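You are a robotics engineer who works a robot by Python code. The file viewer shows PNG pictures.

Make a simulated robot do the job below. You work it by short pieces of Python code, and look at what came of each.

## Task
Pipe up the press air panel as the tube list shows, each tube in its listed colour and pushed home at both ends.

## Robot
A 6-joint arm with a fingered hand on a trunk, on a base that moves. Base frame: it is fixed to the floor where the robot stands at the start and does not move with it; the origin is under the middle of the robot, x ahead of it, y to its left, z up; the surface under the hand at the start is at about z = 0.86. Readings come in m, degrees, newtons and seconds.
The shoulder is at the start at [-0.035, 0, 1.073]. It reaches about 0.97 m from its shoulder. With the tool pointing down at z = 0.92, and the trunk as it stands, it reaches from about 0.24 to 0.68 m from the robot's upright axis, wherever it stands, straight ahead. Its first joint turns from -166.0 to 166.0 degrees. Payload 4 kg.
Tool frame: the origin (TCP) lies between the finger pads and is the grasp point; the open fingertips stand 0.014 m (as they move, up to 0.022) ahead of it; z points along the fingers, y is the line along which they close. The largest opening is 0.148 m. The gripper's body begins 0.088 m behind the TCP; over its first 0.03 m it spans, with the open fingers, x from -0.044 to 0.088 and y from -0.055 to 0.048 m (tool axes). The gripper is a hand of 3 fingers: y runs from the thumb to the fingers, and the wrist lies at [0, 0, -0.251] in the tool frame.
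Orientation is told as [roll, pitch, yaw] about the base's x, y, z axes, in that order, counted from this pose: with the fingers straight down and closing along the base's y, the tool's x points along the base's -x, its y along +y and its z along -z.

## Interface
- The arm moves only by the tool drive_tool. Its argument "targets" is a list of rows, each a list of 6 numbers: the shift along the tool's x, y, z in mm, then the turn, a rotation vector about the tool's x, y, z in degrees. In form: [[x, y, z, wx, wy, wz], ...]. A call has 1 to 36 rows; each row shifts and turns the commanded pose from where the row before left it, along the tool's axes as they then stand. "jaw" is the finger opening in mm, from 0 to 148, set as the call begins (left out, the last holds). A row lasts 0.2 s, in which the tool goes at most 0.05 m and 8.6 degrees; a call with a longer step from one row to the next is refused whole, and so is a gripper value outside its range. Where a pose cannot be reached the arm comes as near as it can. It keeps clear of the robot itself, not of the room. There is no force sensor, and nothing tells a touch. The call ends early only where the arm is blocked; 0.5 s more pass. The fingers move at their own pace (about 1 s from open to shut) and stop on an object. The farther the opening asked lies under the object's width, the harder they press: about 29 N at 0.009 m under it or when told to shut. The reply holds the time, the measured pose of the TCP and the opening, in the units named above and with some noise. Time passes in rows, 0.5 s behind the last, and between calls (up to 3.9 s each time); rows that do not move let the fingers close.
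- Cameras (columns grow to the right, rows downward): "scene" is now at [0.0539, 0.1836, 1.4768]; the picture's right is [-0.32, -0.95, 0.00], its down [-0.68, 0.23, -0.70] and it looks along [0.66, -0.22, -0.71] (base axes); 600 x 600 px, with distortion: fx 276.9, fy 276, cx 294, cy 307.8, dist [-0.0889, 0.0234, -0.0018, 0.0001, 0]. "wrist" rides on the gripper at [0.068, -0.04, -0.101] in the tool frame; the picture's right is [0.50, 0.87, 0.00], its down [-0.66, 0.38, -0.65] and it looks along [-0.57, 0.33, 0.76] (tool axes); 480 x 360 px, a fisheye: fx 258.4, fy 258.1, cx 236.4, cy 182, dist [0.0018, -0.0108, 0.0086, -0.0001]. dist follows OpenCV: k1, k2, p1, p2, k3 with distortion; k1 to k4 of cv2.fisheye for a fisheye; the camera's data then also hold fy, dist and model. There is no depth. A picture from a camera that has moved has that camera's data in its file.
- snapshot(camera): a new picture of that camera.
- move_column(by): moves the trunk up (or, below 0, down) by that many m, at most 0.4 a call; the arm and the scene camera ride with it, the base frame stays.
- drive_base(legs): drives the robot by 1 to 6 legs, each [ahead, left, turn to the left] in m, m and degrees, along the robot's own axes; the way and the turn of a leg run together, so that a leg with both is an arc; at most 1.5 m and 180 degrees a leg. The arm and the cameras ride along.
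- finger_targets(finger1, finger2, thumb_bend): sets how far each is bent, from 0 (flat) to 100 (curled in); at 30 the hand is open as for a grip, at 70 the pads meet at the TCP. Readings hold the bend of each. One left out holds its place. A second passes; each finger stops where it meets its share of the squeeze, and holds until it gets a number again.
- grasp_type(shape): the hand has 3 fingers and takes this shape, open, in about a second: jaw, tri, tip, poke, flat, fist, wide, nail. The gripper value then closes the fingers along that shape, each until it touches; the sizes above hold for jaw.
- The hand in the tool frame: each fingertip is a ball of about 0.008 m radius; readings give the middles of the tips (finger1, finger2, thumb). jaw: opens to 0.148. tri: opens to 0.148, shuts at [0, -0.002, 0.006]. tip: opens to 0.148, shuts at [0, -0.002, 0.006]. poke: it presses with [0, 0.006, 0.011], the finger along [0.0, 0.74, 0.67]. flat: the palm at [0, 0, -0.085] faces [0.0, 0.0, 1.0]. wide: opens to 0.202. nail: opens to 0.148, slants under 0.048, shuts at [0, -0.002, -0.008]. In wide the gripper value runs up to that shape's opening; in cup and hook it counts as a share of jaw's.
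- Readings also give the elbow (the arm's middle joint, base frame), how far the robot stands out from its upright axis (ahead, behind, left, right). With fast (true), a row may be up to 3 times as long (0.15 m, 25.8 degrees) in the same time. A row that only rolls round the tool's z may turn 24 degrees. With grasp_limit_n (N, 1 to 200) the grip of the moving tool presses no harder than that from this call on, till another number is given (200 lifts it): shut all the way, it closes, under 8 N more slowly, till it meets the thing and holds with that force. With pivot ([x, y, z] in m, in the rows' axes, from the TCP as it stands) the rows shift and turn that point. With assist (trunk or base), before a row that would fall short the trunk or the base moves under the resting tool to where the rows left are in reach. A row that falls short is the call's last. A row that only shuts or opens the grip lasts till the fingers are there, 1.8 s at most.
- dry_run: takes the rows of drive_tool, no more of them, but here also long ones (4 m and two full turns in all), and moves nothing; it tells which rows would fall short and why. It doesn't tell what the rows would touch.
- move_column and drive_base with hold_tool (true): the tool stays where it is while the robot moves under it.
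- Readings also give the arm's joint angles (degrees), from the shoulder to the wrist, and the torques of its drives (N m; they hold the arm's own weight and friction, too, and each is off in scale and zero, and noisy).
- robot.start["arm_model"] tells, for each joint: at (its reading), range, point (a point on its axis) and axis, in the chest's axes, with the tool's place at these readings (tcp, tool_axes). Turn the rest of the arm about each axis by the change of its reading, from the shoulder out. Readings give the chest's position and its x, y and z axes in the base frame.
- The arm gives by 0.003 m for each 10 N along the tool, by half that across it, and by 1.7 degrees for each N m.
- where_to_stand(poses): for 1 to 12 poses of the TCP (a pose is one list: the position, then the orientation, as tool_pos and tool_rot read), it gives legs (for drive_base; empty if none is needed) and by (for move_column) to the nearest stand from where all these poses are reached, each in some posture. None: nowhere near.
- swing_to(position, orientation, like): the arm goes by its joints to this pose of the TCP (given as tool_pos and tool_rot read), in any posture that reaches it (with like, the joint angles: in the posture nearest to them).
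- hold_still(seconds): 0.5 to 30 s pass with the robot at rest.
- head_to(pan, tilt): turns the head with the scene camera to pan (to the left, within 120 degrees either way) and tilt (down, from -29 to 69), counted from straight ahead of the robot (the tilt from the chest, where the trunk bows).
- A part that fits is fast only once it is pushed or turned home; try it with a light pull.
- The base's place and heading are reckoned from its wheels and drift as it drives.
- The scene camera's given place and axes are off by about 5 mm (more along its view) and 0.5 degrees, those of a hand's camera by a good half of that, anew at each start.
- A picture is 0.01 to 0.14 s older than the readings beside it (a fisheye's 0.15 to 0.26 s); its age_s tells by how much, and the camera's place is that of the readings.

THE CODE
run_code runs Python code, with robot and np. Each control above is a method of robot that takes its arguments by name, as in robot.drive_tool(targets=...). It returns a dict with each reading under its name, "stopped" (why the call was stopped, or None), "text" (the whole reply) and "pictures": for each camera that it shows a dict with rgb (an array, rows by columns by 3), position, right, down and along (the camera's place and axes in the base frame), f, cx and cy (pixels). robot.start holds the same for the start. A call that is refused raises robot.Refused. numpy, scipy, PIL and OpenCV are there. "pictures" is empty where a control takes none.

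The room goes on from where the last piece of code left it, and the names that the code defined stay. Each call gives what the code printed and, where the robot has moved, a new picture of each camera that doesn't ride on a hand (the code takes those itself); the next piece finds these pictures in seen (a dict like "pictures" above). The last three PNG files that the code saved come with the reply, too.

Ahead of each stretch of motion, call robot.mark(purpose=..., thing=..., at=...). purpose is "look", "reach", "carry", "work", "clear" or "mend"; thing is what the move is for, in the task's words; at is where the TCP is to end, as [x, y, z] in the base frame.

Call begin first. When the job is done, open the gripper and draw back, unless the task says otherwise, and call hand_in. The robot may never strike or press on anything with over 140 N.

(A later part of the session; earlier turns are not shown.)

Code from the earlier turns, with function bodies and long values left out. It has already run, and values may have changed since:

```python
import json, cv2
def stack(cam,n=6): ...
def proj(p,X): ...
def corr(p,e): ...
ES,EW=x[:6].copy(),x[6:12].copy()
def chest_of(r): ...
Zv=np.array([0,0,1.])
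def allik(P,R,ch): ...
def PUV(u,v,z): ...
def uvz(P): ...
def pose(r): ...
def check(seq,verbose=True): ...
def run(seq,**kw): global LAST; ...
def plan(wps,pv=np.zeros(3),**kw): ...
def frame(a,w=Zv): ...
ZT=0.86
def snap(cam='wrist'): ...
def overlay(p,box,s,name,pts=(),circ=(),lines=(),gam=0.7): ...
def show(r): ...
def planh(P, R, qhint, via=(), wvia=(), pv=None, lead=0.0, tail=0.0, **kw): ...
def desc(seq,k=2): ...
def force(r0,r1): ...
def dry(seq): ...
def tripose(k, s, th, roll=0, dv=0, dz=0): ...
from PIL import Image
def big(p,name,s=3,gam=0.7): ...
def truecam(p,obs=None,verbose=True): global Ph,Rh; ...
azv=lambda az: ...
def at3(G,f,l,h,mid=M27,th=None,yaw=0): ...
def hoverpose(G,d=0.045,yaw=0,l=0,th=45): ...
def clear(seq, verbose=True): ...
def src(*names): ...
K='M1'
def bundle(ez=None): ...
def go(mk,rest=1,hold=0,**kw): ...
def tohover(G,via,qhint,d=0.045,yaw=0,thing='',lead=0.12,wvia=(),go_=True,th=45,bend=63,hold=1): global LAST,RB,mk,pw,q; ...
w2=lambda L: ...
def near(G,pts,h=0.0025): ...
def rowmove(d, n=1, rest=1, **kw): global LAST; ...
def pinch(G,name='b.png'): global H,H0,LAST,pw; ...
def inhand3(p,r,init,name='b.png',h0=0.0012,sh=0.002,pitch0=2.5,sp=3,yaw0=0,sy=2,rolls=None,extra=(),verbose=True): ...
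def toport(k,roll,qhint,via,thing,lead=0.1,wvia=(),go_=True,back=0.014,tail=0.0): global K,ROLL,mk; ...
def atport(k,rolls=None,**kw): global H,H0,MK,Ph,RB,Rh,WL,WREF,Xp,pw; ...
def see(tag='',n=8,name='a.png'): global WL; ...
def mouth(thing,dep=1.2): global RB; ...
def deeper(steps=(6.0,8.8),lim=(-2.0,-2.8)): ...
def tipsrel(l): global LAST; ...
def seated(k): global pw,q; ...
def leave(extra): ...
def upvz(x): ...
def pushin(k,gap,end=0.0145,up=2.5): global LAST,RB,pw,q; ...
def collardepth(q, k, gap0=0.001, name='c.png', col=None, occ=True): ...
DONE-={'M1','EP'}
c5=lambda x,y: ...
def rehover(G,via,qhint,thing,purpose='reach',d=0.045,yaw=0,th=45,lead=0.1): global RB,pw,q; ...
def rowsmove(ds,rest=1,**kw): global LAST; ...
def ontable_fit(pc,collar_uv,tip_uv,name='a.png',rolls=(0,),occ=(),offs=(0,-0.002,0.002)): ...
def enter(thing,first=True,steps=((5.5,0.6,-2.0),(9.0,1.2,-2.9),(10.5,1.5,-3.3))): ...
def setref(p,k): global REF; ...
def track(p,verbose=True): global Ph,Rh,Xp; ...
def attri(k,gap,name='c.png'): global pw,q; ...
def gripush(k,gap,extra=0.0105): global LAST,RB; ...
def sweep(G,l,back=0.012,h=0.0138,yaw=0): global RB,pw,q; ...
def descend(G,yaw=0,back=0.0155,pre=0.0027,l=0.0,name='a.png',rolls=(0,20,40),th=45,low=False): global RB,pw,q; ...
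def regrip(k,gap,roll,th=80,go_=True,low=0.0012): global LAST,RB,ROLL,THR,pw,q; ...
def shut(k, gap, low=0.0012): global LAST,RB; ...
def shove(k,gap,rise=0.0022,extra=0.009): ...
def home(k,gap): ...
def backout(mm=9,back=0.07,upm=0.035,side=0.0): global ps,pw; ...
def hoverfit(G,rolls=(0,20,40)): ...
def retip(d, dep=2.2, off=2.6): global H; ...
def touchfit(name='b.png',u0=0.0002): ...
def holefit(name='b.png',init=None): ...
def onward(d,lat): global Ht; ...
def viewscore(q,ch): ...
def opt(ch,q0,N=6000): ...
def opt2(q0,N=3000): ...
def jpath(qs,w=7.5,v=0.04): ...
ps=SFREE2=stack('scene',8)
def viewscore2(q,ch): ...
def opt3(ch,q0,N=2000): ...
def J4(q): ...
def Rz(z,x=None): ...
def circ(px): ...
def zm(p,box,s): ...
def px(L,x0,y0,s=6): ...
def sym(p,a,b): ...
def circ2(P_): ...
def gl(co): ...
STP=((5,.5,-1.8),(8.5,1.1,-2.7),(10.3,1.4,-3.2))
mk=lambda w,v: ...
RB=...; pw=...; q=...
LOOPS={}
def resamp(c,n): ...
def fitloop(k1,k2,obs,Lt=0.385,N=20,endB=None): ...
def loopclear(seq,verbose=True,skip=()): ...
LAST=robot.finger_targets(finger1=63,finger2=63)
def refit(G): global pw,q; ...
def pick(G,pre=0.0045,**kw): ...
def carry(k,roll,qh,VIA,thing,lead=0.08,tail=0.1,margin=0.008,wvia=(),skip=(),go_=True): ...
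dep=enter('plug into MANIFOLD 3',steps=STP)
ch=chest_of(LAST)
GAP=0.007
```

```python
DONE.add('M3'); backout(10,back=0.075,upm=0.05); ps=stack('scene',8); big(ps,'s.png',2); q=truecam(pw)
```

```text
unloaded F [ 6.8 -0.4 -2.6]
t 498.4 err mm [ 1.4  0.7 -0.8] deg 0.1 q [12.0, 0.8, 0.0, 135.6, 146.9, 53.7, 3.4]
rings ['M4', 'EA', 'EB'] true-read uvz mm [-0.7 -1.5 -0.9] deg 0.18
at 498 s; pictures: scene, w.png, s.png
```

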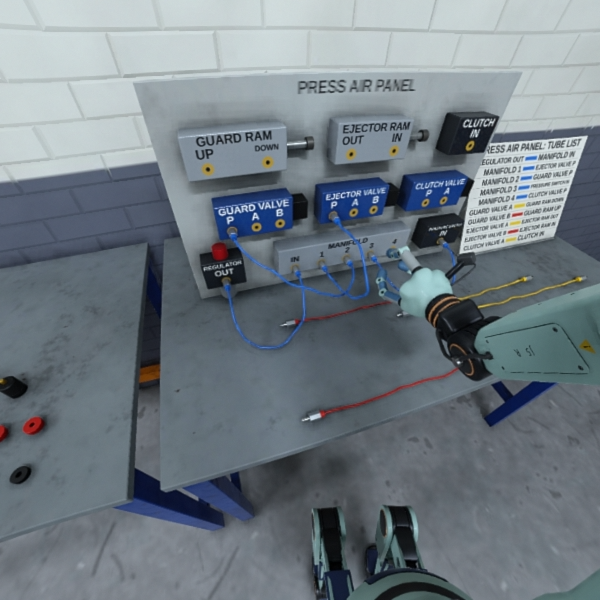

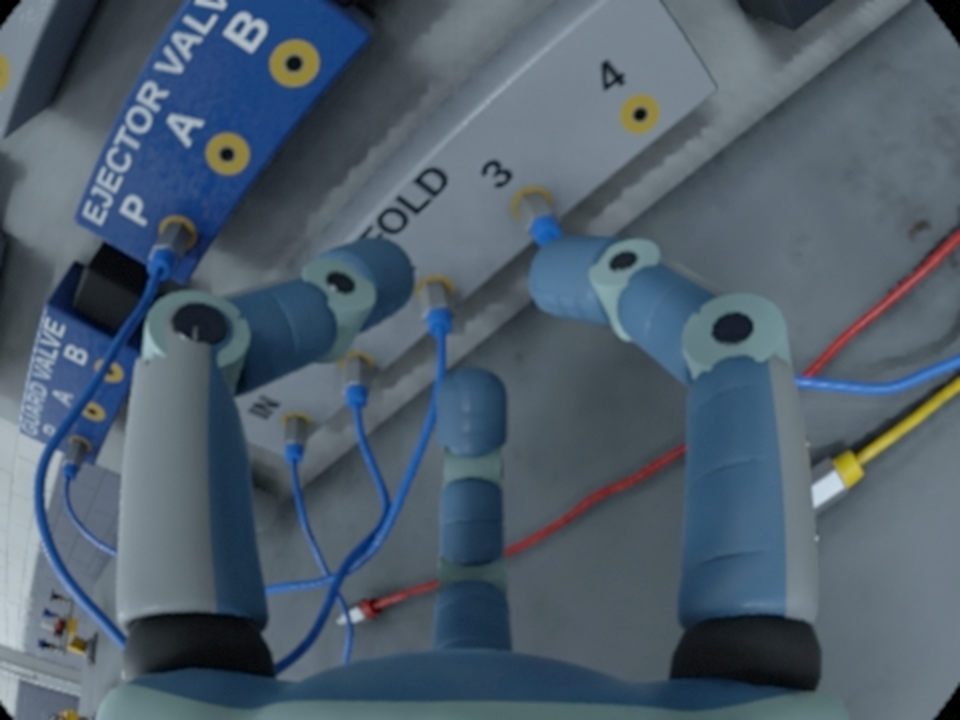

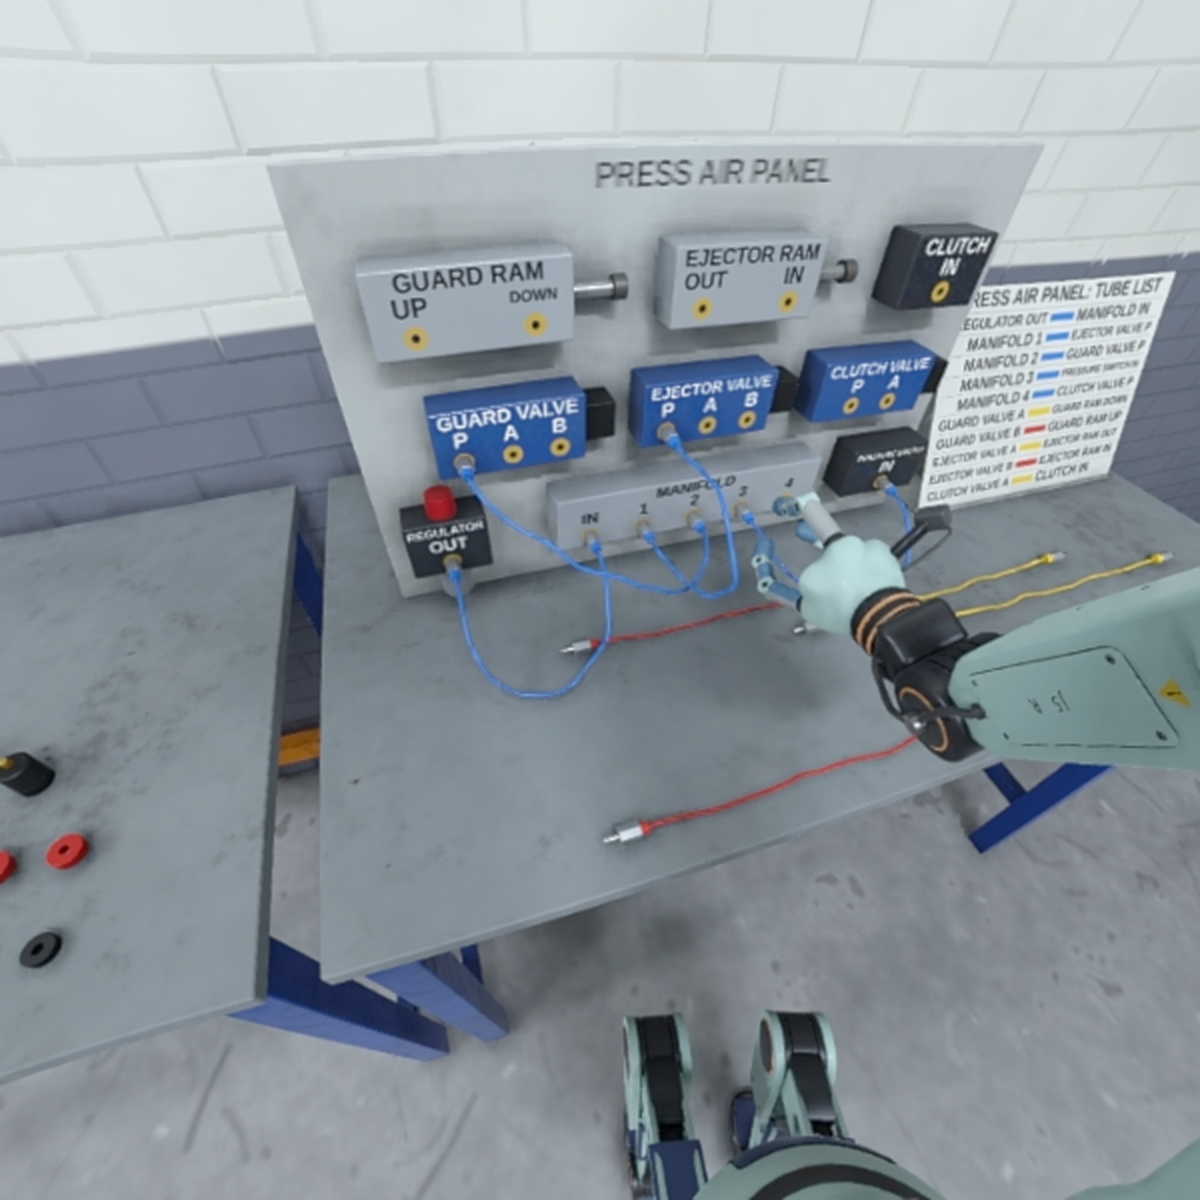

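```python
pcs=corr(ps,ES)
X4=fitloop('M3','PS',[(pcs,[(376,261),(384,278),(396,289)]),(pcs,[(418,303),(430,305),(442,302),(452,290),(455,272),(448,249)]),(q,np.array([(800,383),(890,390),(958,363)])/2)]); print(np.array([uvz(x) for x in X4[::2]]).round(3).T)
pcf=corr(SFREE2,ES); G=ontable_fit(pcf,proj(pcf,PUV(0.521,-0.338,ZT+0.007))[0],proj(pcf,PUV(0.522,-0.378,ZT+0.007))[0],rolls=(0,30),offs=(0,))
ch=chest_of(LAST)
for yaw in (0,10,20):
    print(yaw,allik(*hoverpose(G,yaw=yaw),ch),loopclear([hoverpose(G,d,yaw=yaw) for d in (0.045,0.02,0)]),clear([hoverpose(G,d,yaw=yaw) for d in (0.045,0.02,0)]))
```

```text
[[ 0.59   0.559  0.532  0.506  0.486  0.473  0.47   0.49   0.519  0.554  0.59 ]
 [-0.172 -0.18  -0.198 -0.221 -0.251 -0.287 -0.32  -0.346 -0.365 -0.378 -0.387]
 [ 0.942  0.922  0.902  0.883  0.871  0.872  0.888  0.907  0.922  0.934  0.942]]
O uvz [ 0.5206 -0.3608  0.8684] az -86.8 init az -88.6 roll 42 rms 4.8
loop EP-M1 33 mm (0, 'body', [0.512, -0.06, 1.069])
loop M3-PS -2 mm (2, 'f1', [0.469, -0.318, 0.886])
panel clearance mm 52.4 (0, 't1')
0 [array([ -1.,  23.,  87., -54.,  56., -78.]), array([ -1.,  23.,  87., 126., -56., 102.])] -0.0015886228343870504 0.0523906744170598
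loop M3-PS -8 mm (2, 'f1', [0.471, -0.323, 0.89])
panel clearance mm 65.9 (0, 't1')
10 [array([  0.,  18.,  94., -58.,  46., -81.]), array([  0.,  18.,  94., 122., -46.,  99.])] -0.008218485528559895 0.06590478510380215
loop M3-PS -7 mm (1, 'f1', [0.474, -0.328, 0.893])
panel clearance mm 80.1 (2, 'body')
20 [array([  3.,  14., 101., -62.,  35., -85.]), array([  3.,  14., 101., 118., -35.,  95.])] -0.00671610083065204 0.08014402223401695
at 498 s; pictures: a.png
```

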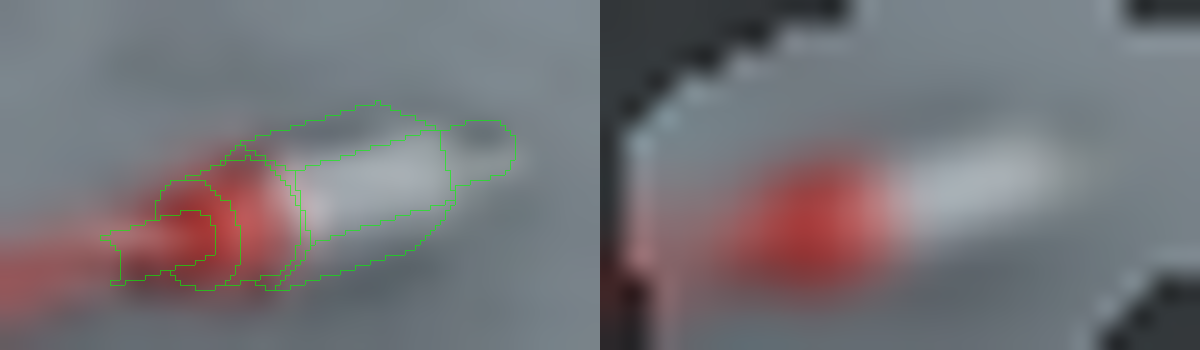

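```python
G=dict(O=G['O']+G['a']*0.002,a=azv(-88),roll=40); qh=[-1,23,87,126,-56,102]; VIA=[PUV(0.50,-0.25,0.995),PUV(0.517,-0.29,0.94)]
seq=planh(*hoverpose(G),np.array(qh,float),via=VIA,lead=0.05); desc(seq); ok=check(seq); clear(seq); m=loopclear(seq); TH='red tube GUARD VALVE B - GUARD RAM UP'
if ok and m>0.008 and dry(seq):
    tohover(G,VIA,qh,lead=0.05,thing=TH,hold=0); G=hoverfit(G)
```

```text
[ 0.512 -0.169  0.986] az 10 el 33 roll -16
[ 0.504 -0.204  0.993] az -2 el 28 roll -9
[ 0.5   -0.234  0.995] az -15 el 20 roll -2
[ 0.501 -0.256  0.993] az -27 el 12 roll 3
[ 0.508 -0.272  0.973] az -39 el 4 roll 5
[ 0.516 -0.286  0.946] az -53 el -2 roll 5
[ 0.519 -0.3    0.928] az -67 el -4 roll 2
[ 0.519 -0.313  0.912] az -81 el -2 roll 0
[ 0.519 -0.319  0.905] az -88 el 0 roll 0
[ 0.519 -0.319  0.905] az -88 el 0 roll 0
rows 17 ok True ikerr 0.0 qend [ -1.  23.  85. 126. -57. 103.] min [ -1.  -5.  85. 126. -57.   3.] max [ 15.  23. 136. 147.  54. 103.] step [2. 4. 4. 2. 8. 8.] zmin 0.8951 umax 0.5707
panel clearance mm 50.4 (16, 't1')
loop EP-M1 35 mm (16, 'body', [0.512, -0.06, 1.069])
loop M3-PS 19 mm (16, 'f1', [0.48, -0.337, 0.9])
t 502.2 err mm [ 0.2 -0.6 -0.7] deg 0.5 q [-1.3, 23.5, 0.0, 84.8, 126.7, -57.3, 101.7]
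rings [] true-read uvz mm [-2.   1.9  1. ] deg 0.1
O uvz [ 0.5195 -0.3584  0.8681] az -88.4 init az -88.0 roll 33 rms 4.5
tips in plug frame (fwd,left,up) [[-43.4, -19.4, 34.8], [-43.4, 17.0, 34.5]] hand yaw vs plug 0.5
at 503 s; pictures: scene, w.png, a.png
```

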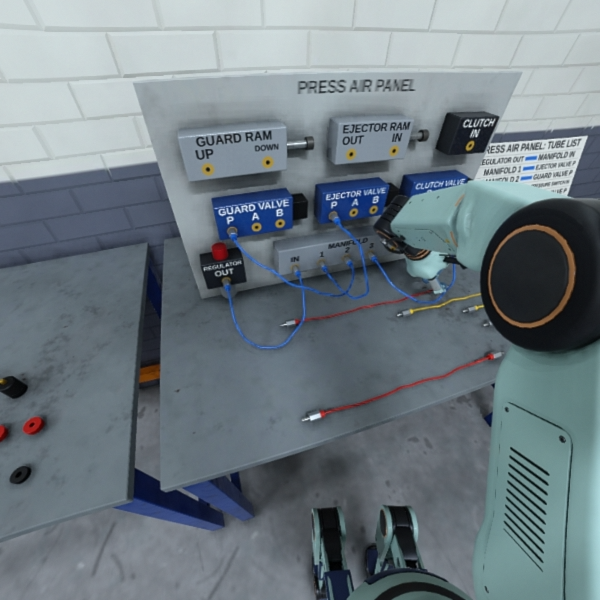

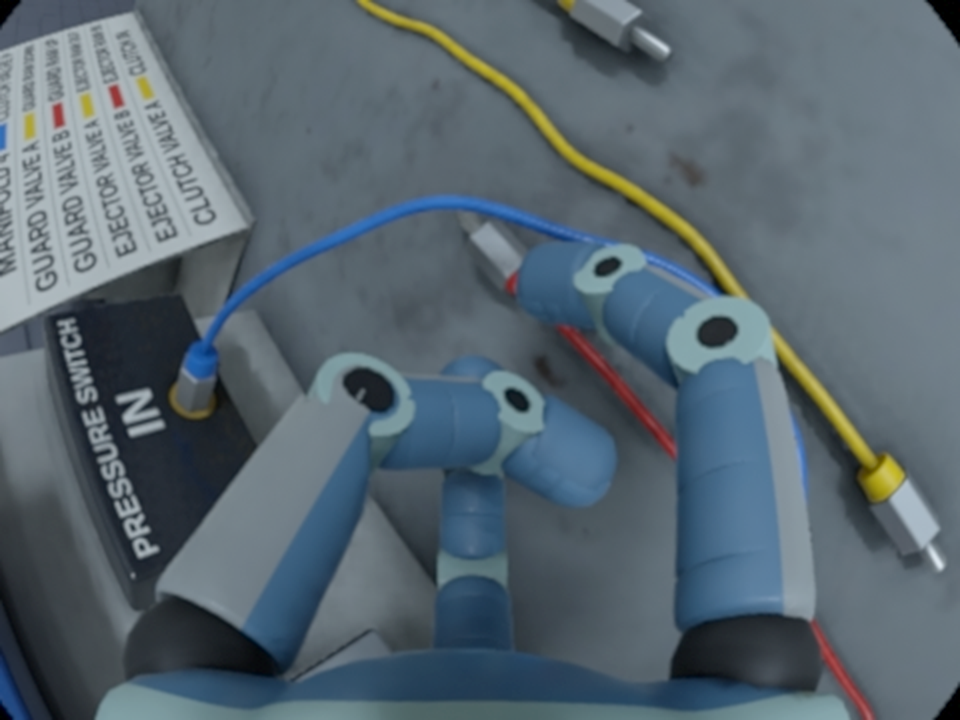

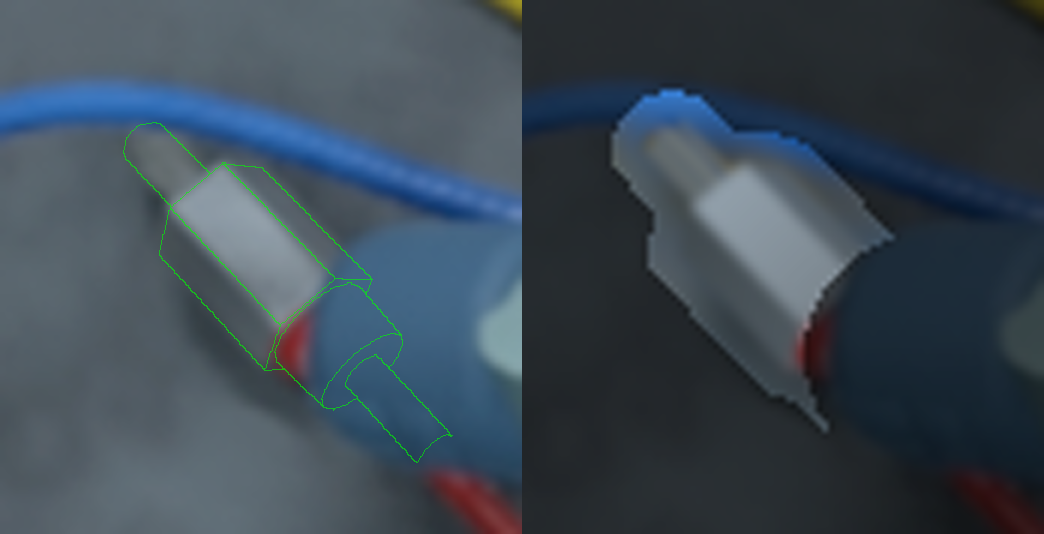

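```python
ps=stack('scene',8); pcs=corr(ps,ES)
cw=np.array([(207,340),(228,305),(275,268),(340,236),(400,211),(445,202),(490,208),(550,231),(600,241),(660,263),(715,292)])/2
X4=fitloop('M3','PS',[(pcs,[(376,261),(384,278),(396,289),(408,297),(420,303),(432,305),(442,302),(452,290),(455,272)]),(q,cw),(q,np.array([(797,420),(803,460),(805,490)])/2)],Lt=0.378); print(np.array([uvz(x) for x in X4[5:]]).round(3).T)
F=frame(G['a']); print(((X4[8:17]-G['O'])@F*1000).round())
print([round(loopclear([hoverpose(G,d)],False),4) for d in (0.045,0.03,0.015,0)]); loopclear([hoverpose(G,0)])
overlay(pw,(60,60,480,300),3,'a.png',lines=[[x for x in X4]]) if False else None
I=(255*(np.clip(pw['rgb'],0,255)/255)**0.7).astype(np.uint8); I=cv2.resize(I,None,fx=2,fy=2); cv2.polylines(I,[(proj(q,LOOPS['M3-PS'])*2).astype(np.int32)],False,(0,255,0),1); Image.fromarray(I).save('a.png')
```

```text
[[ 0.51   0.499  0.489  0.481  0.473  0.472  0.477  0.484  0.493  0.499  0.509  0.524  0.539  0.555  0.572  0.59 ]
 [-0.2   -0.214 -0.229 -0.244 -0.261 -0.28  -0.298 -0.316 -0.332 -0.349 -0.363 -0.371 -0.378 -0.384 -0.387 -0.387]
 [ 0.906  0.898  0.891  0.884  0.879  0.876  0.876  0.88   0.885  0.892  0.9    0.909  0.918  0.928  0.937  0.942]]
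[[-115.  -36.   15.]
 [ -99.  -44.   10.]
 [ -80.  -45.    7.]
 [ -61.  -41.    7.]
 [ -44.  -34.   11.]
 [ -27.  -26.   17.]
 [ -11.  -20.   24.]
 [   4.  -10.   32.]
 [  13.    4.   41.]]
[np.float64(0.0164), np.float64(0.0039), np.float64(-0.0053), np.float64(-0.0096)]
loop M3-PS -10 mm (0, 'f1', [0.486, -0.319, 0.881])
at 503 s; pictures: a.png
```

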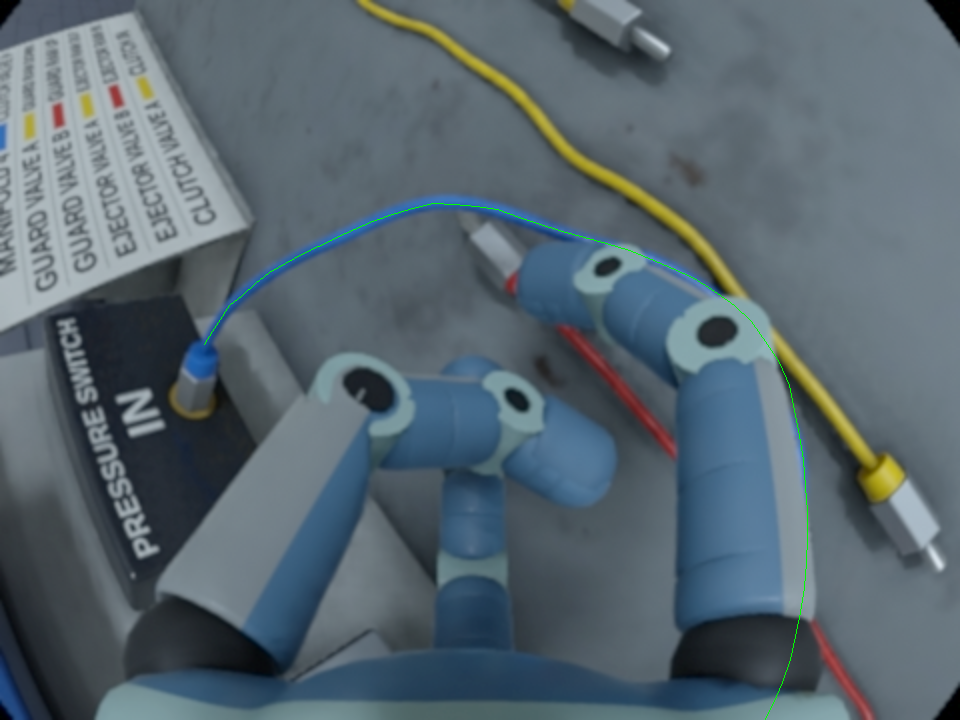

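```python
ft=np.array(LAST['fingertips']); mid=(ft[0]+ft[1])/2; mid[0]=0; mid[2]=0.006
T=lambda f_,l_,h_: at3(G,f_,l_,h_,mid=mid,th=45)
seq=plan([T(-0.032,0.009,0.030),T(-0.023,0.007,0.022)],mid,w=6,v=0.014,ramp=1)+[T(-0.018,0.001,0.017)]
if dry(seq): run(seq); G=pick(G,pre=0.005,low=True); big(pw,'w.png',2)
```

```text
t 504.9 err mm [-1.   0.9  0.6] deg 0.13 q [1.2, 26.5, 0.0, 84.0, 125.4, -54.2, 102.9]
t 506.6 err mm [-1.3  4.1 21.6] deg 1.05 q [3.3, 29.7, 0.0, 82.1, 123.7, -51.4, 104.6]
bench force [  1.5 -12.1 -53.4]
rings [] true-read uvz mm [-0.1  0.6 -0.2] deg 0.24
O uvz [ 0.5178 -0.3585  0.8675] az -86.3 init az -88.7 roll 21 rms 11.0
tips in plug frame (fwd,left,up) [[6.3, -10.3, 1.4], [7.6, 20.7, 1.3]] hand yaw vs plug -2.6
NOT CLOSED
at 507 s; pictures: scene, a.png, w.png
```

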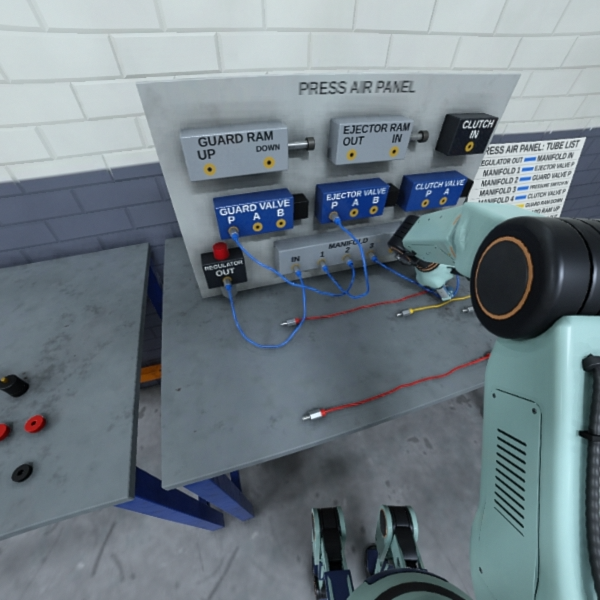

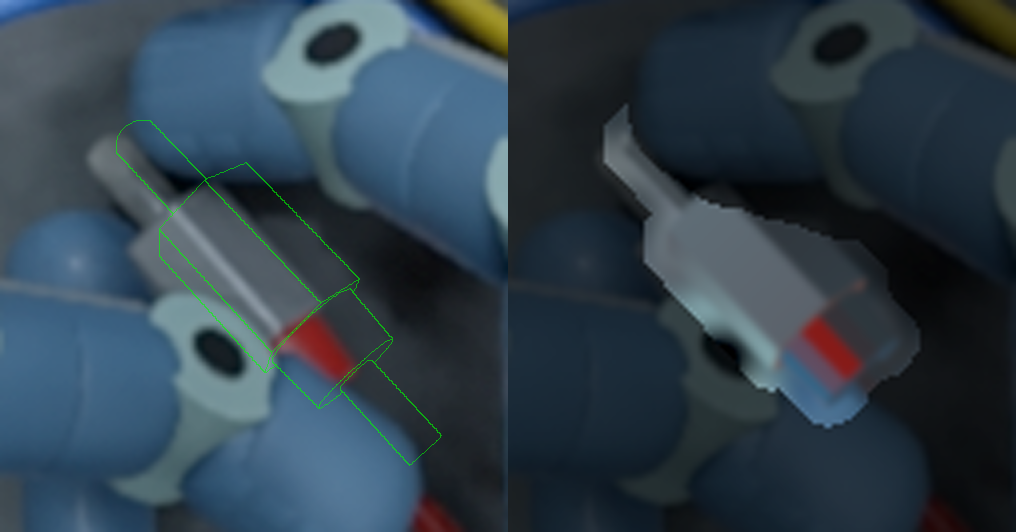

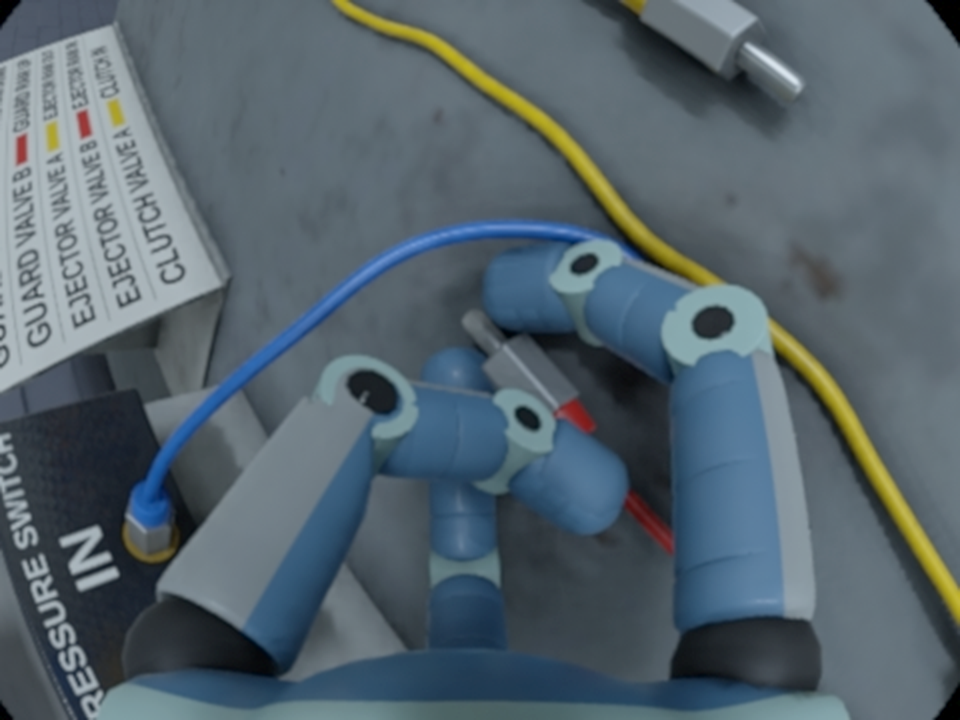

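```python
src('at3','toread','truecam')
robot.mark(purpose='mend',thing=TH,at=hoverpose(G,0)[0].tolist())
a_=azv(-88.4); lf=frame(a_)[:,1]
rowsmove([Zv*0.011,Zv*0.011-a_*0.004-lf*0.002,-a_*0.011-lf*0.001+Zv*0.001,-a_*0.010],rest=1); print(force(RB,LAST)); show(LAST)
G=dict(O=PUV(0.5195,-0.3584,0.8681),a=a_,roll=33); G,t=refit(G); big(pw,'w.png',2)
```

```text
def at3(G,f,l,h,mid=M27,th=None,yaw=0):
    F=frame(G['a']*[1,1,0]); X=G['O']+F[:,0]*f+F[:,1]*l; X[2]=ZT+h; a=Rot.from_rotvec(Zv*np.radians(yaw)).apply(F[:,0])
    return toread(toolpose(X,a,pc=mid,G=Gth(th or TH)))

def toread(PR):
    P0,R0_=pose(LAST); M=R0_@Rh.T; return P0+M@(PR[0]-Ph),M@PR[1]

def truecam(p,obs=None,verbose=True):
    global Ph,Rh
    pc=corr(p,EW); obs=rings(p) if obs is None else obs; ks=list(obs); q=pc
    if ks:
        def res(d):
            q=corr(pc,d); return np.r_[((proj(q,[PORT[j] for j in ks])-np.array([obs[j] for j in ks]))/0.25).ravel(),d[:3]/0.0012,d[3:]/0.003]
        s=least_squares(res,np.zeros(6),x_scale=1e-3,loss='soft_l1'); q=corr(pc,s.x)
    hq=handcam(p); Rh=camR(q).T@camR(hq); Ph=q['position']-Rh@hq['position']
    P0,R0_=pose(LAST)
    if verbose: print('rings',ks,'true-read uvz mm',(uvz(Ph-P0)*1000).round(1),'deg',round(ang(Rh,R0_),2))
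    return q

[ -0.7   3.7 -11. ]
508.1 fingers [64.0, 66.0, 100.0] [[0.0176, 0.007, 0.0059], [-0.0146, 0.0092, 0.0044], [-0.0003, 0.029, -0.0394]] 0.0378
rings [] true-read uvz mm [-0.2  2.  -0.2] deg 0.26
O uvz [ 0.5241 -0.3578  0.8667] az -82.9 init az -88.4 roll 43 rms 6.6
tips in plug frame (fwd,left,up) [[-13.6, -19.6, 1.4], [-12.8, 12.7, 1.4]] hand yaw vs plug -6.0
at 508 s; pictures: scene, a.png, w.png
```

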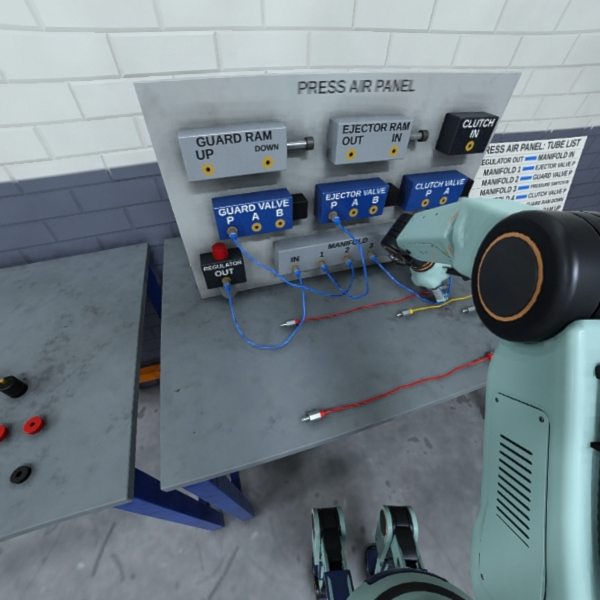

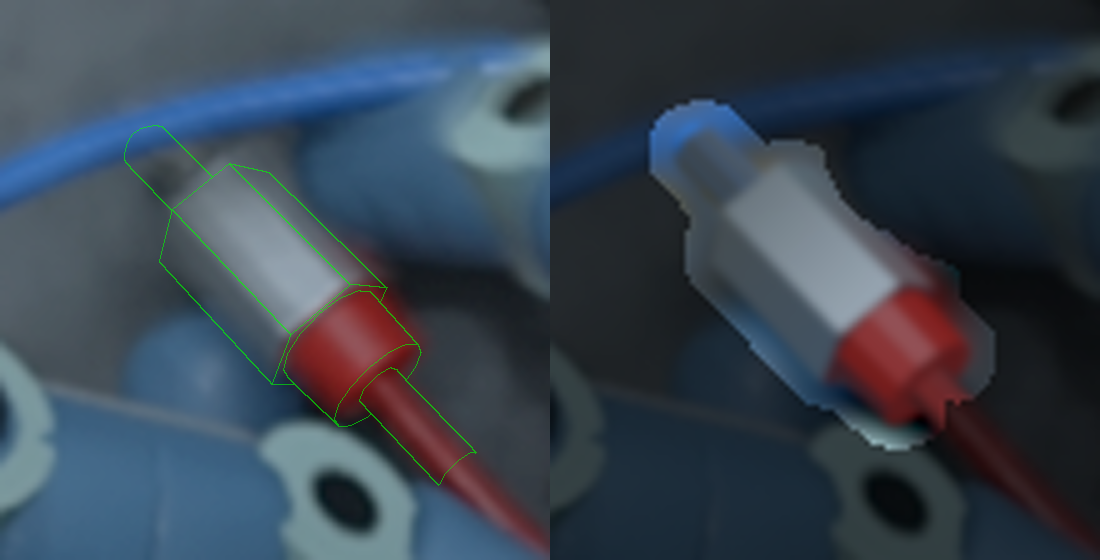

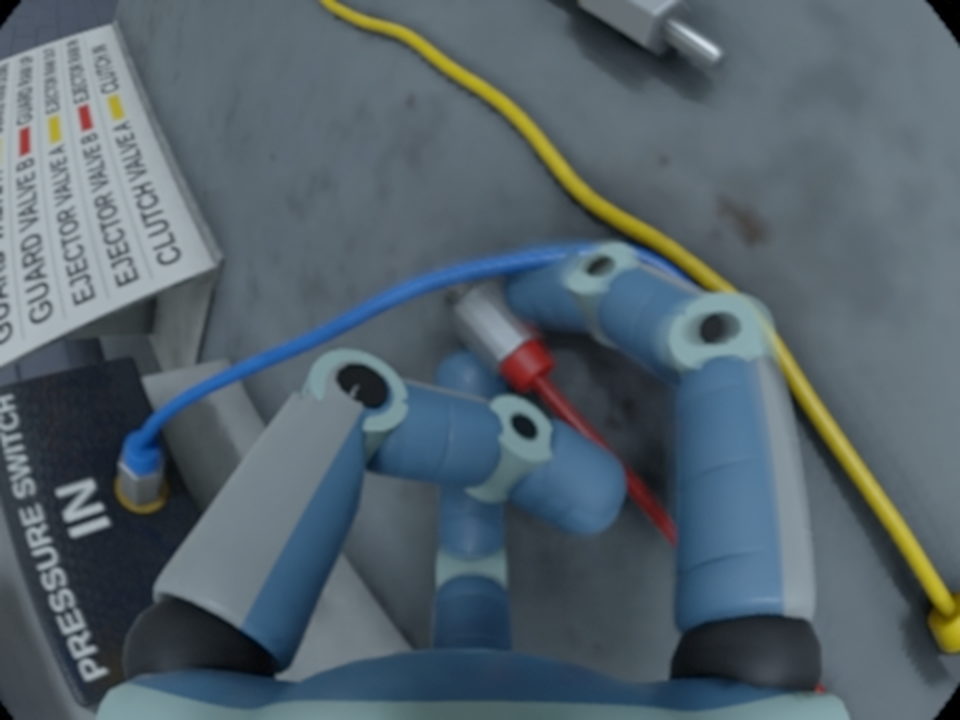

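```python
THING=TH; TH=45
G,t=refit(G); big(pw,'w.png',2); print(pw.keys(), LAST['time'])
```

```text
rings [] true-read uvz mm [-0.2  2.  -0.2] deg 0.26
O uvz [ 0.5247 -0.358   0.8663] az -83.2 init az -85.4 roll 42 rms 6.9
tips in plug frame (fwd,left,up) [[-13.8, -20.2, 1.6], [-13.1, 12.1, 1.5]] hand yaw vs plug -5.8
dict_keys(['position', 'right', 'down', 'along', 'f', 'cx', 'cy', 'fy', 'dist', 'model', 'age_s', 'rgb']) 508.1
at 508 s; pictures: a.png, w.png
```

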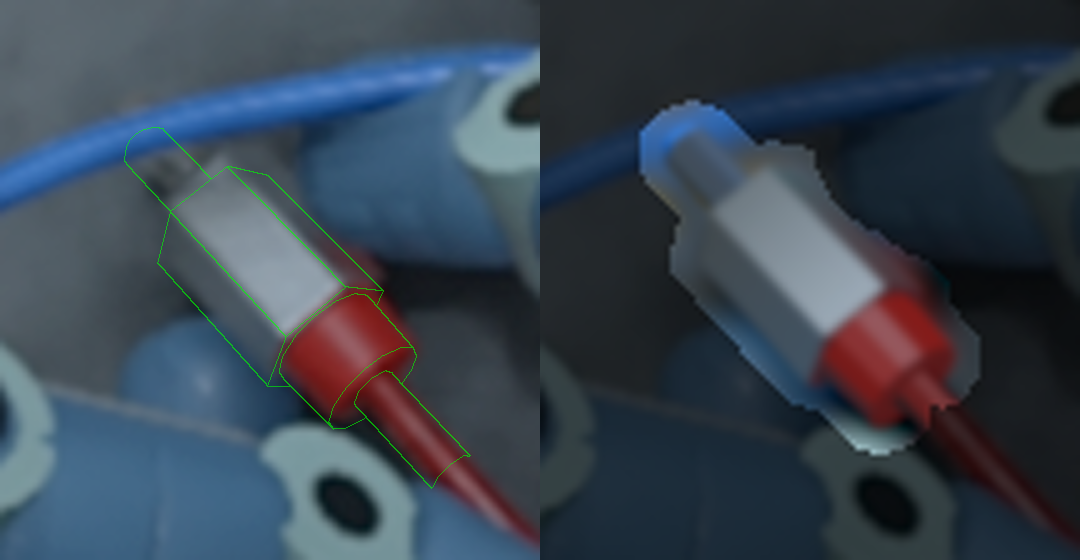

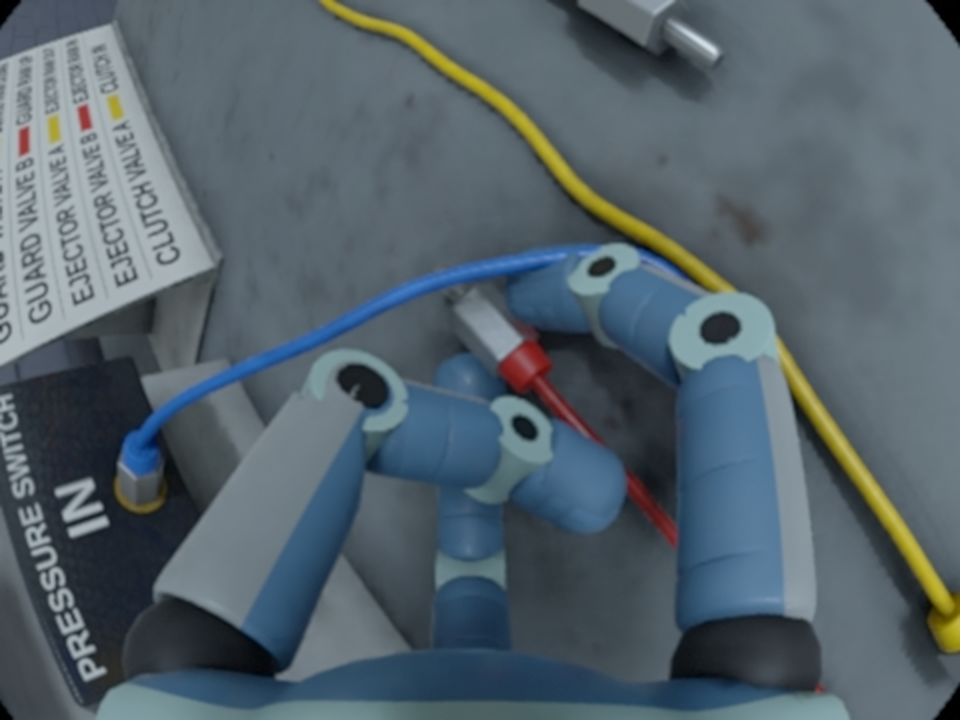

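```python
rowmove(-a_*0.002+lf*0.002,rest=2); f=force(RB,LAST); print(f); show(LAST); G,t=refit(dict(O=PUV(0.522,-0.358,0.8681),a=a_,roll=40))
```

```text
[  1.4   4.  -14.9]
509.3 fingers [64.0, 61.0, 100.0] [[0.0168, 0.011, 0.0058], [-0.0229, 0.0106, 0.0054], [0.0001, 0.0293, -0.0376]] 0.0345
rings [] true-read uvz mm [-0.3  0.2 -0. ] deg 0.12
O uvz [ 0.5229 -0.3585  0.866 ] az -83.7 init az -88.4 roll 42 rms 6.6
tips in plug frame (fwd,left,up) [[-16.8, -17.1, -0.3], [-13.3, 22.4, 1.0]] hand yaw vs plug -5.2
at 509 s; pictures: scene, a.png
```

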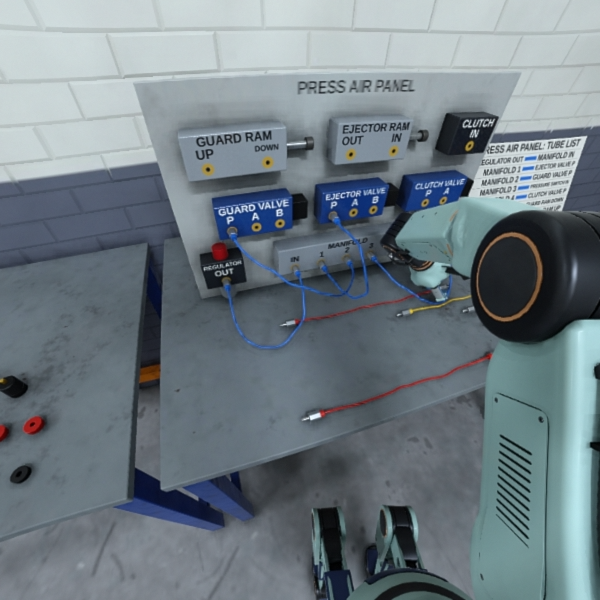

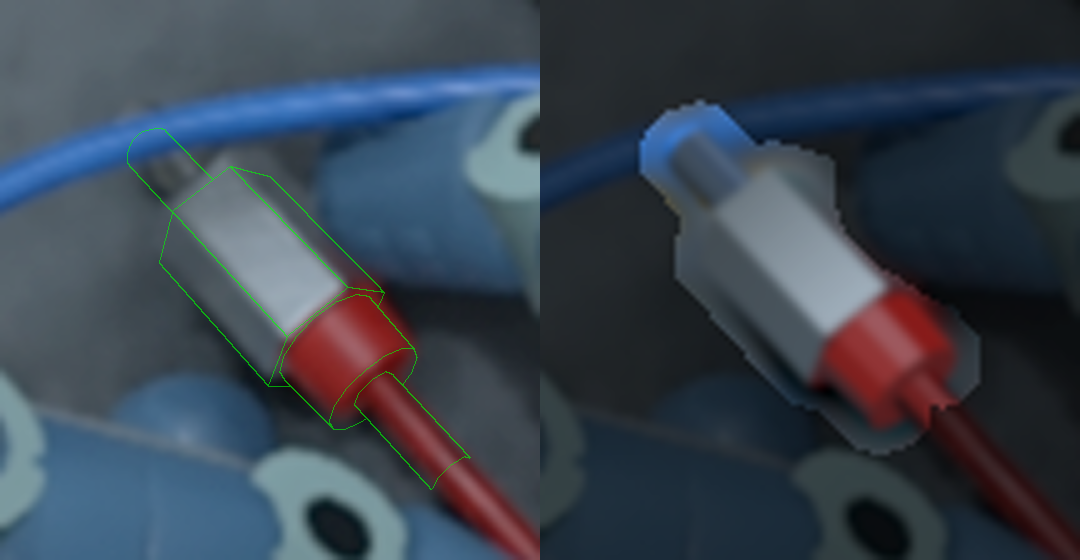

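```python
fr=[snap('wrist') for i in range(8)]
Image.fromarray(np.concatenate([np.concatenate([zm(p_,(200,115,300,215),4) for p_ in fr[i:i+4]],1) for i in (0,4)],0)).save('a.png'); print([round(p_['age_s'],2) for p_ in fr])
```

```text
[0.19, 0.19, 0.19, 0.19, 0.19, 0.19, 0.19, 0.19]
at 509 s; pictures: a.png
```

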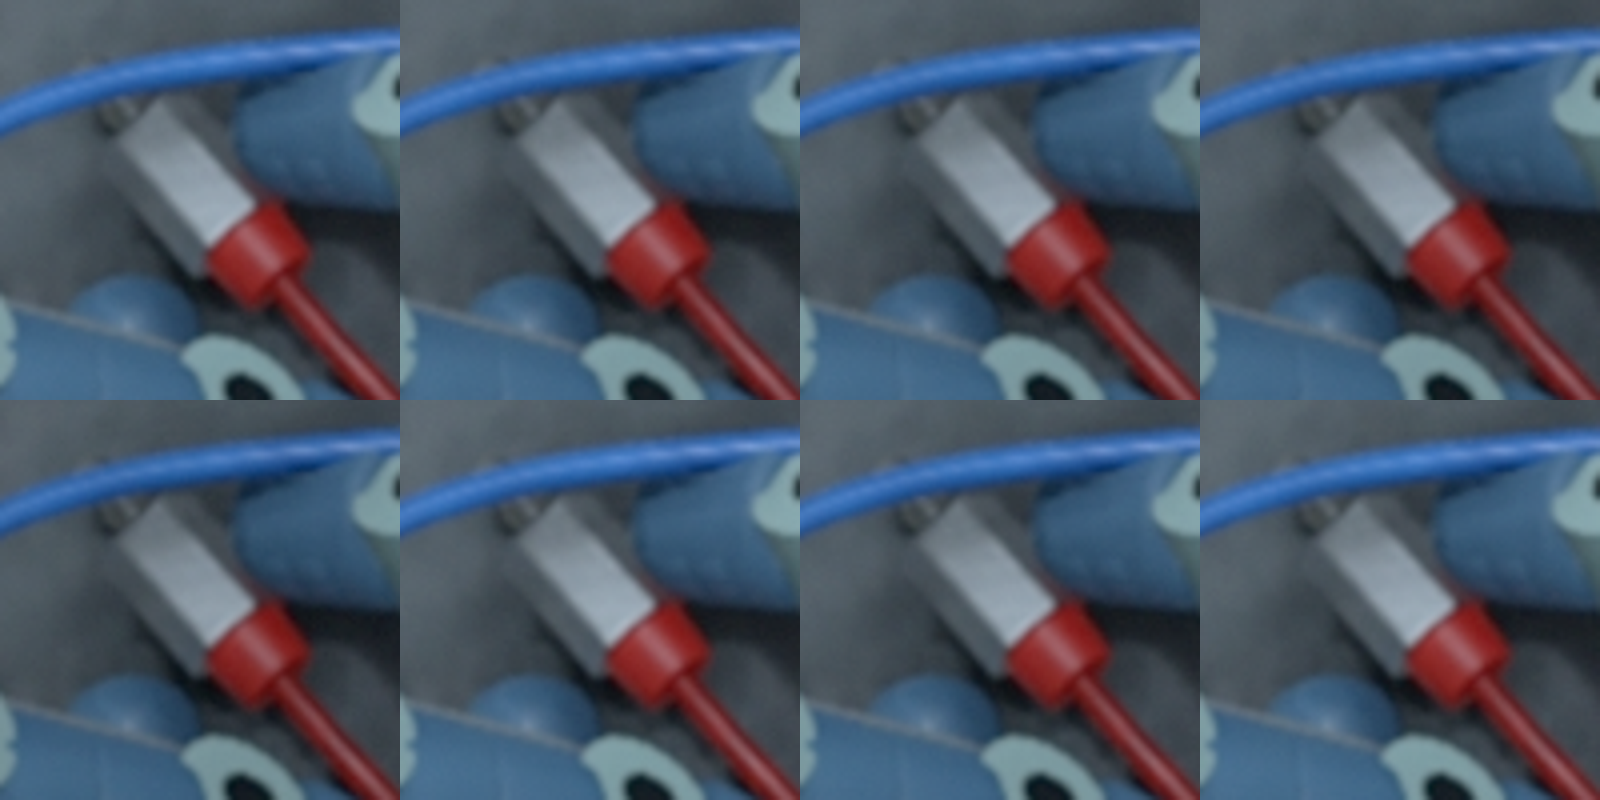

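```python
LAST=robot.hold_still(seconds=0.6); print(force(RB,LAST)); show(LAST); G,t=refit(dict(O=PUV(0.522,-0.358,0.8681),a=a_,roll=40)); big(pw,'w.png',2)
```

```text
[  1.4   4.4 -14.7]
509.9 fingers [64.0, 61.0, 100.0] [[0.0168, 0.011, 0.0058], [-0.0229, 0.0106, 0.0054], [0.0001, 0.0293, -0.0376]] 0.0345
rings [] true-read uvz mm [-0.3  0.1 -0. ] deg 0.09
O uvz [ 0.5228 -0.3585  0.866 ] az -83.7 init az -88.4 roll 42 rms 6.8
tips in plug frame (fwd,left,up) [[-16.8, -17.1, -0.2], [-13.3, 22.5, 1.1]] hand yaw vs plug -5.3
at 510 s; pictures: scene, a.png, w.png
```

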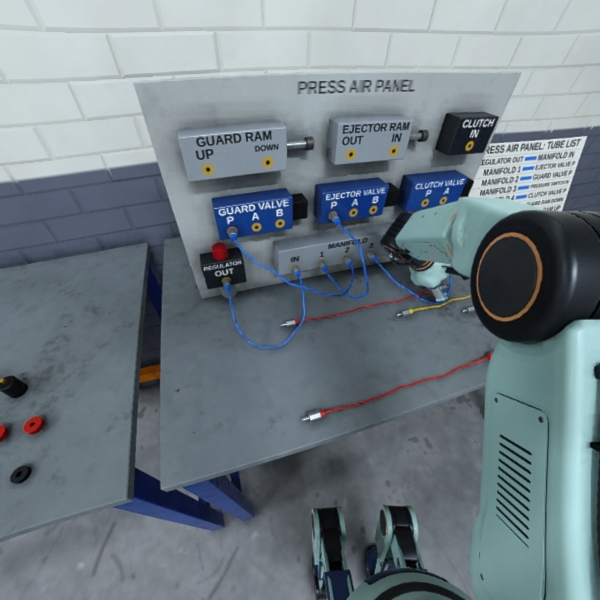

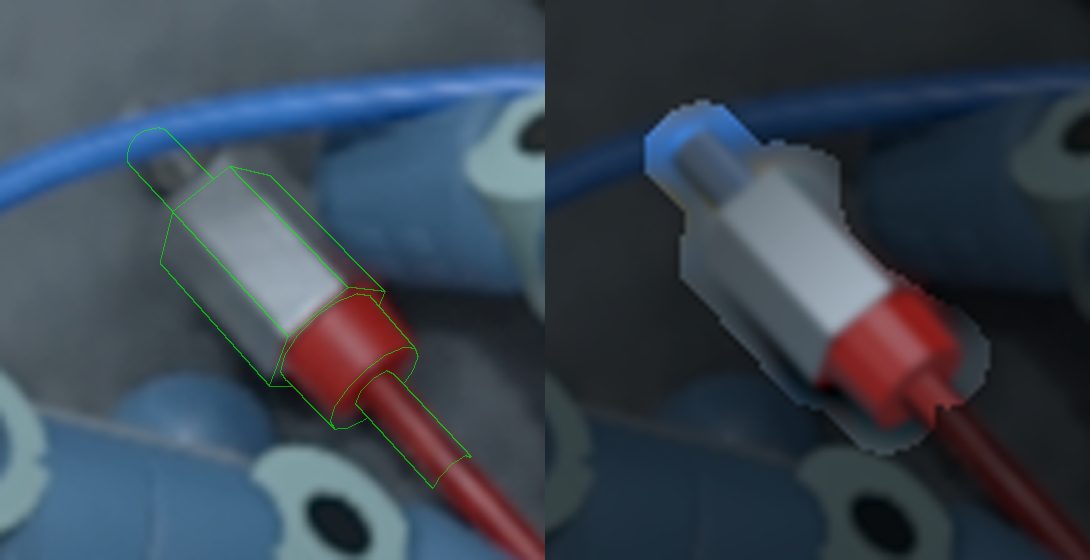

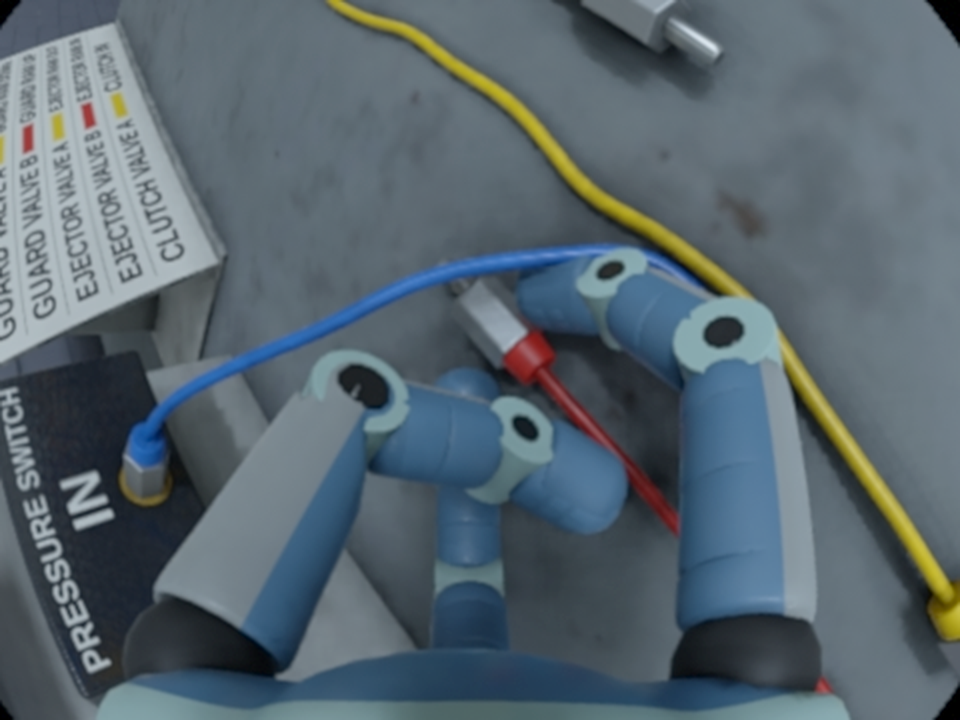

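```python
COL='red'; robot.mark(purpose='reach',thing=THING,at=pose(LAST)[0].tolist()); pinch(G); print(force(RB,LAST)); big(pw,'w.png',2)
```

```text
511.1 fingers [68.0, 64.0, 100.0] [[0.0108, 0.004, 0.0067], [-0.0182, 0.0048, 0.0078], [0.0001, 0.0293, -0.0376]] 0.0374
512.2 fingers [69.0, 66.0, 100.0] [[0.0098, 0.0003, 0.0067], [-0.016, 0.0028, 0.0059], [0.0001, 0.0293, -0.0376]] 0.0381
pinch in plug frame mm [-16.2   0.    1.5] yaw,pitch [2.4 4. ] roll 11 tip(G) [35.1  4.3  5. ] rms 3.56
[-1.2 -0.2 -2.6]
at 512 s; pictures: scene, b.png, w.png
```

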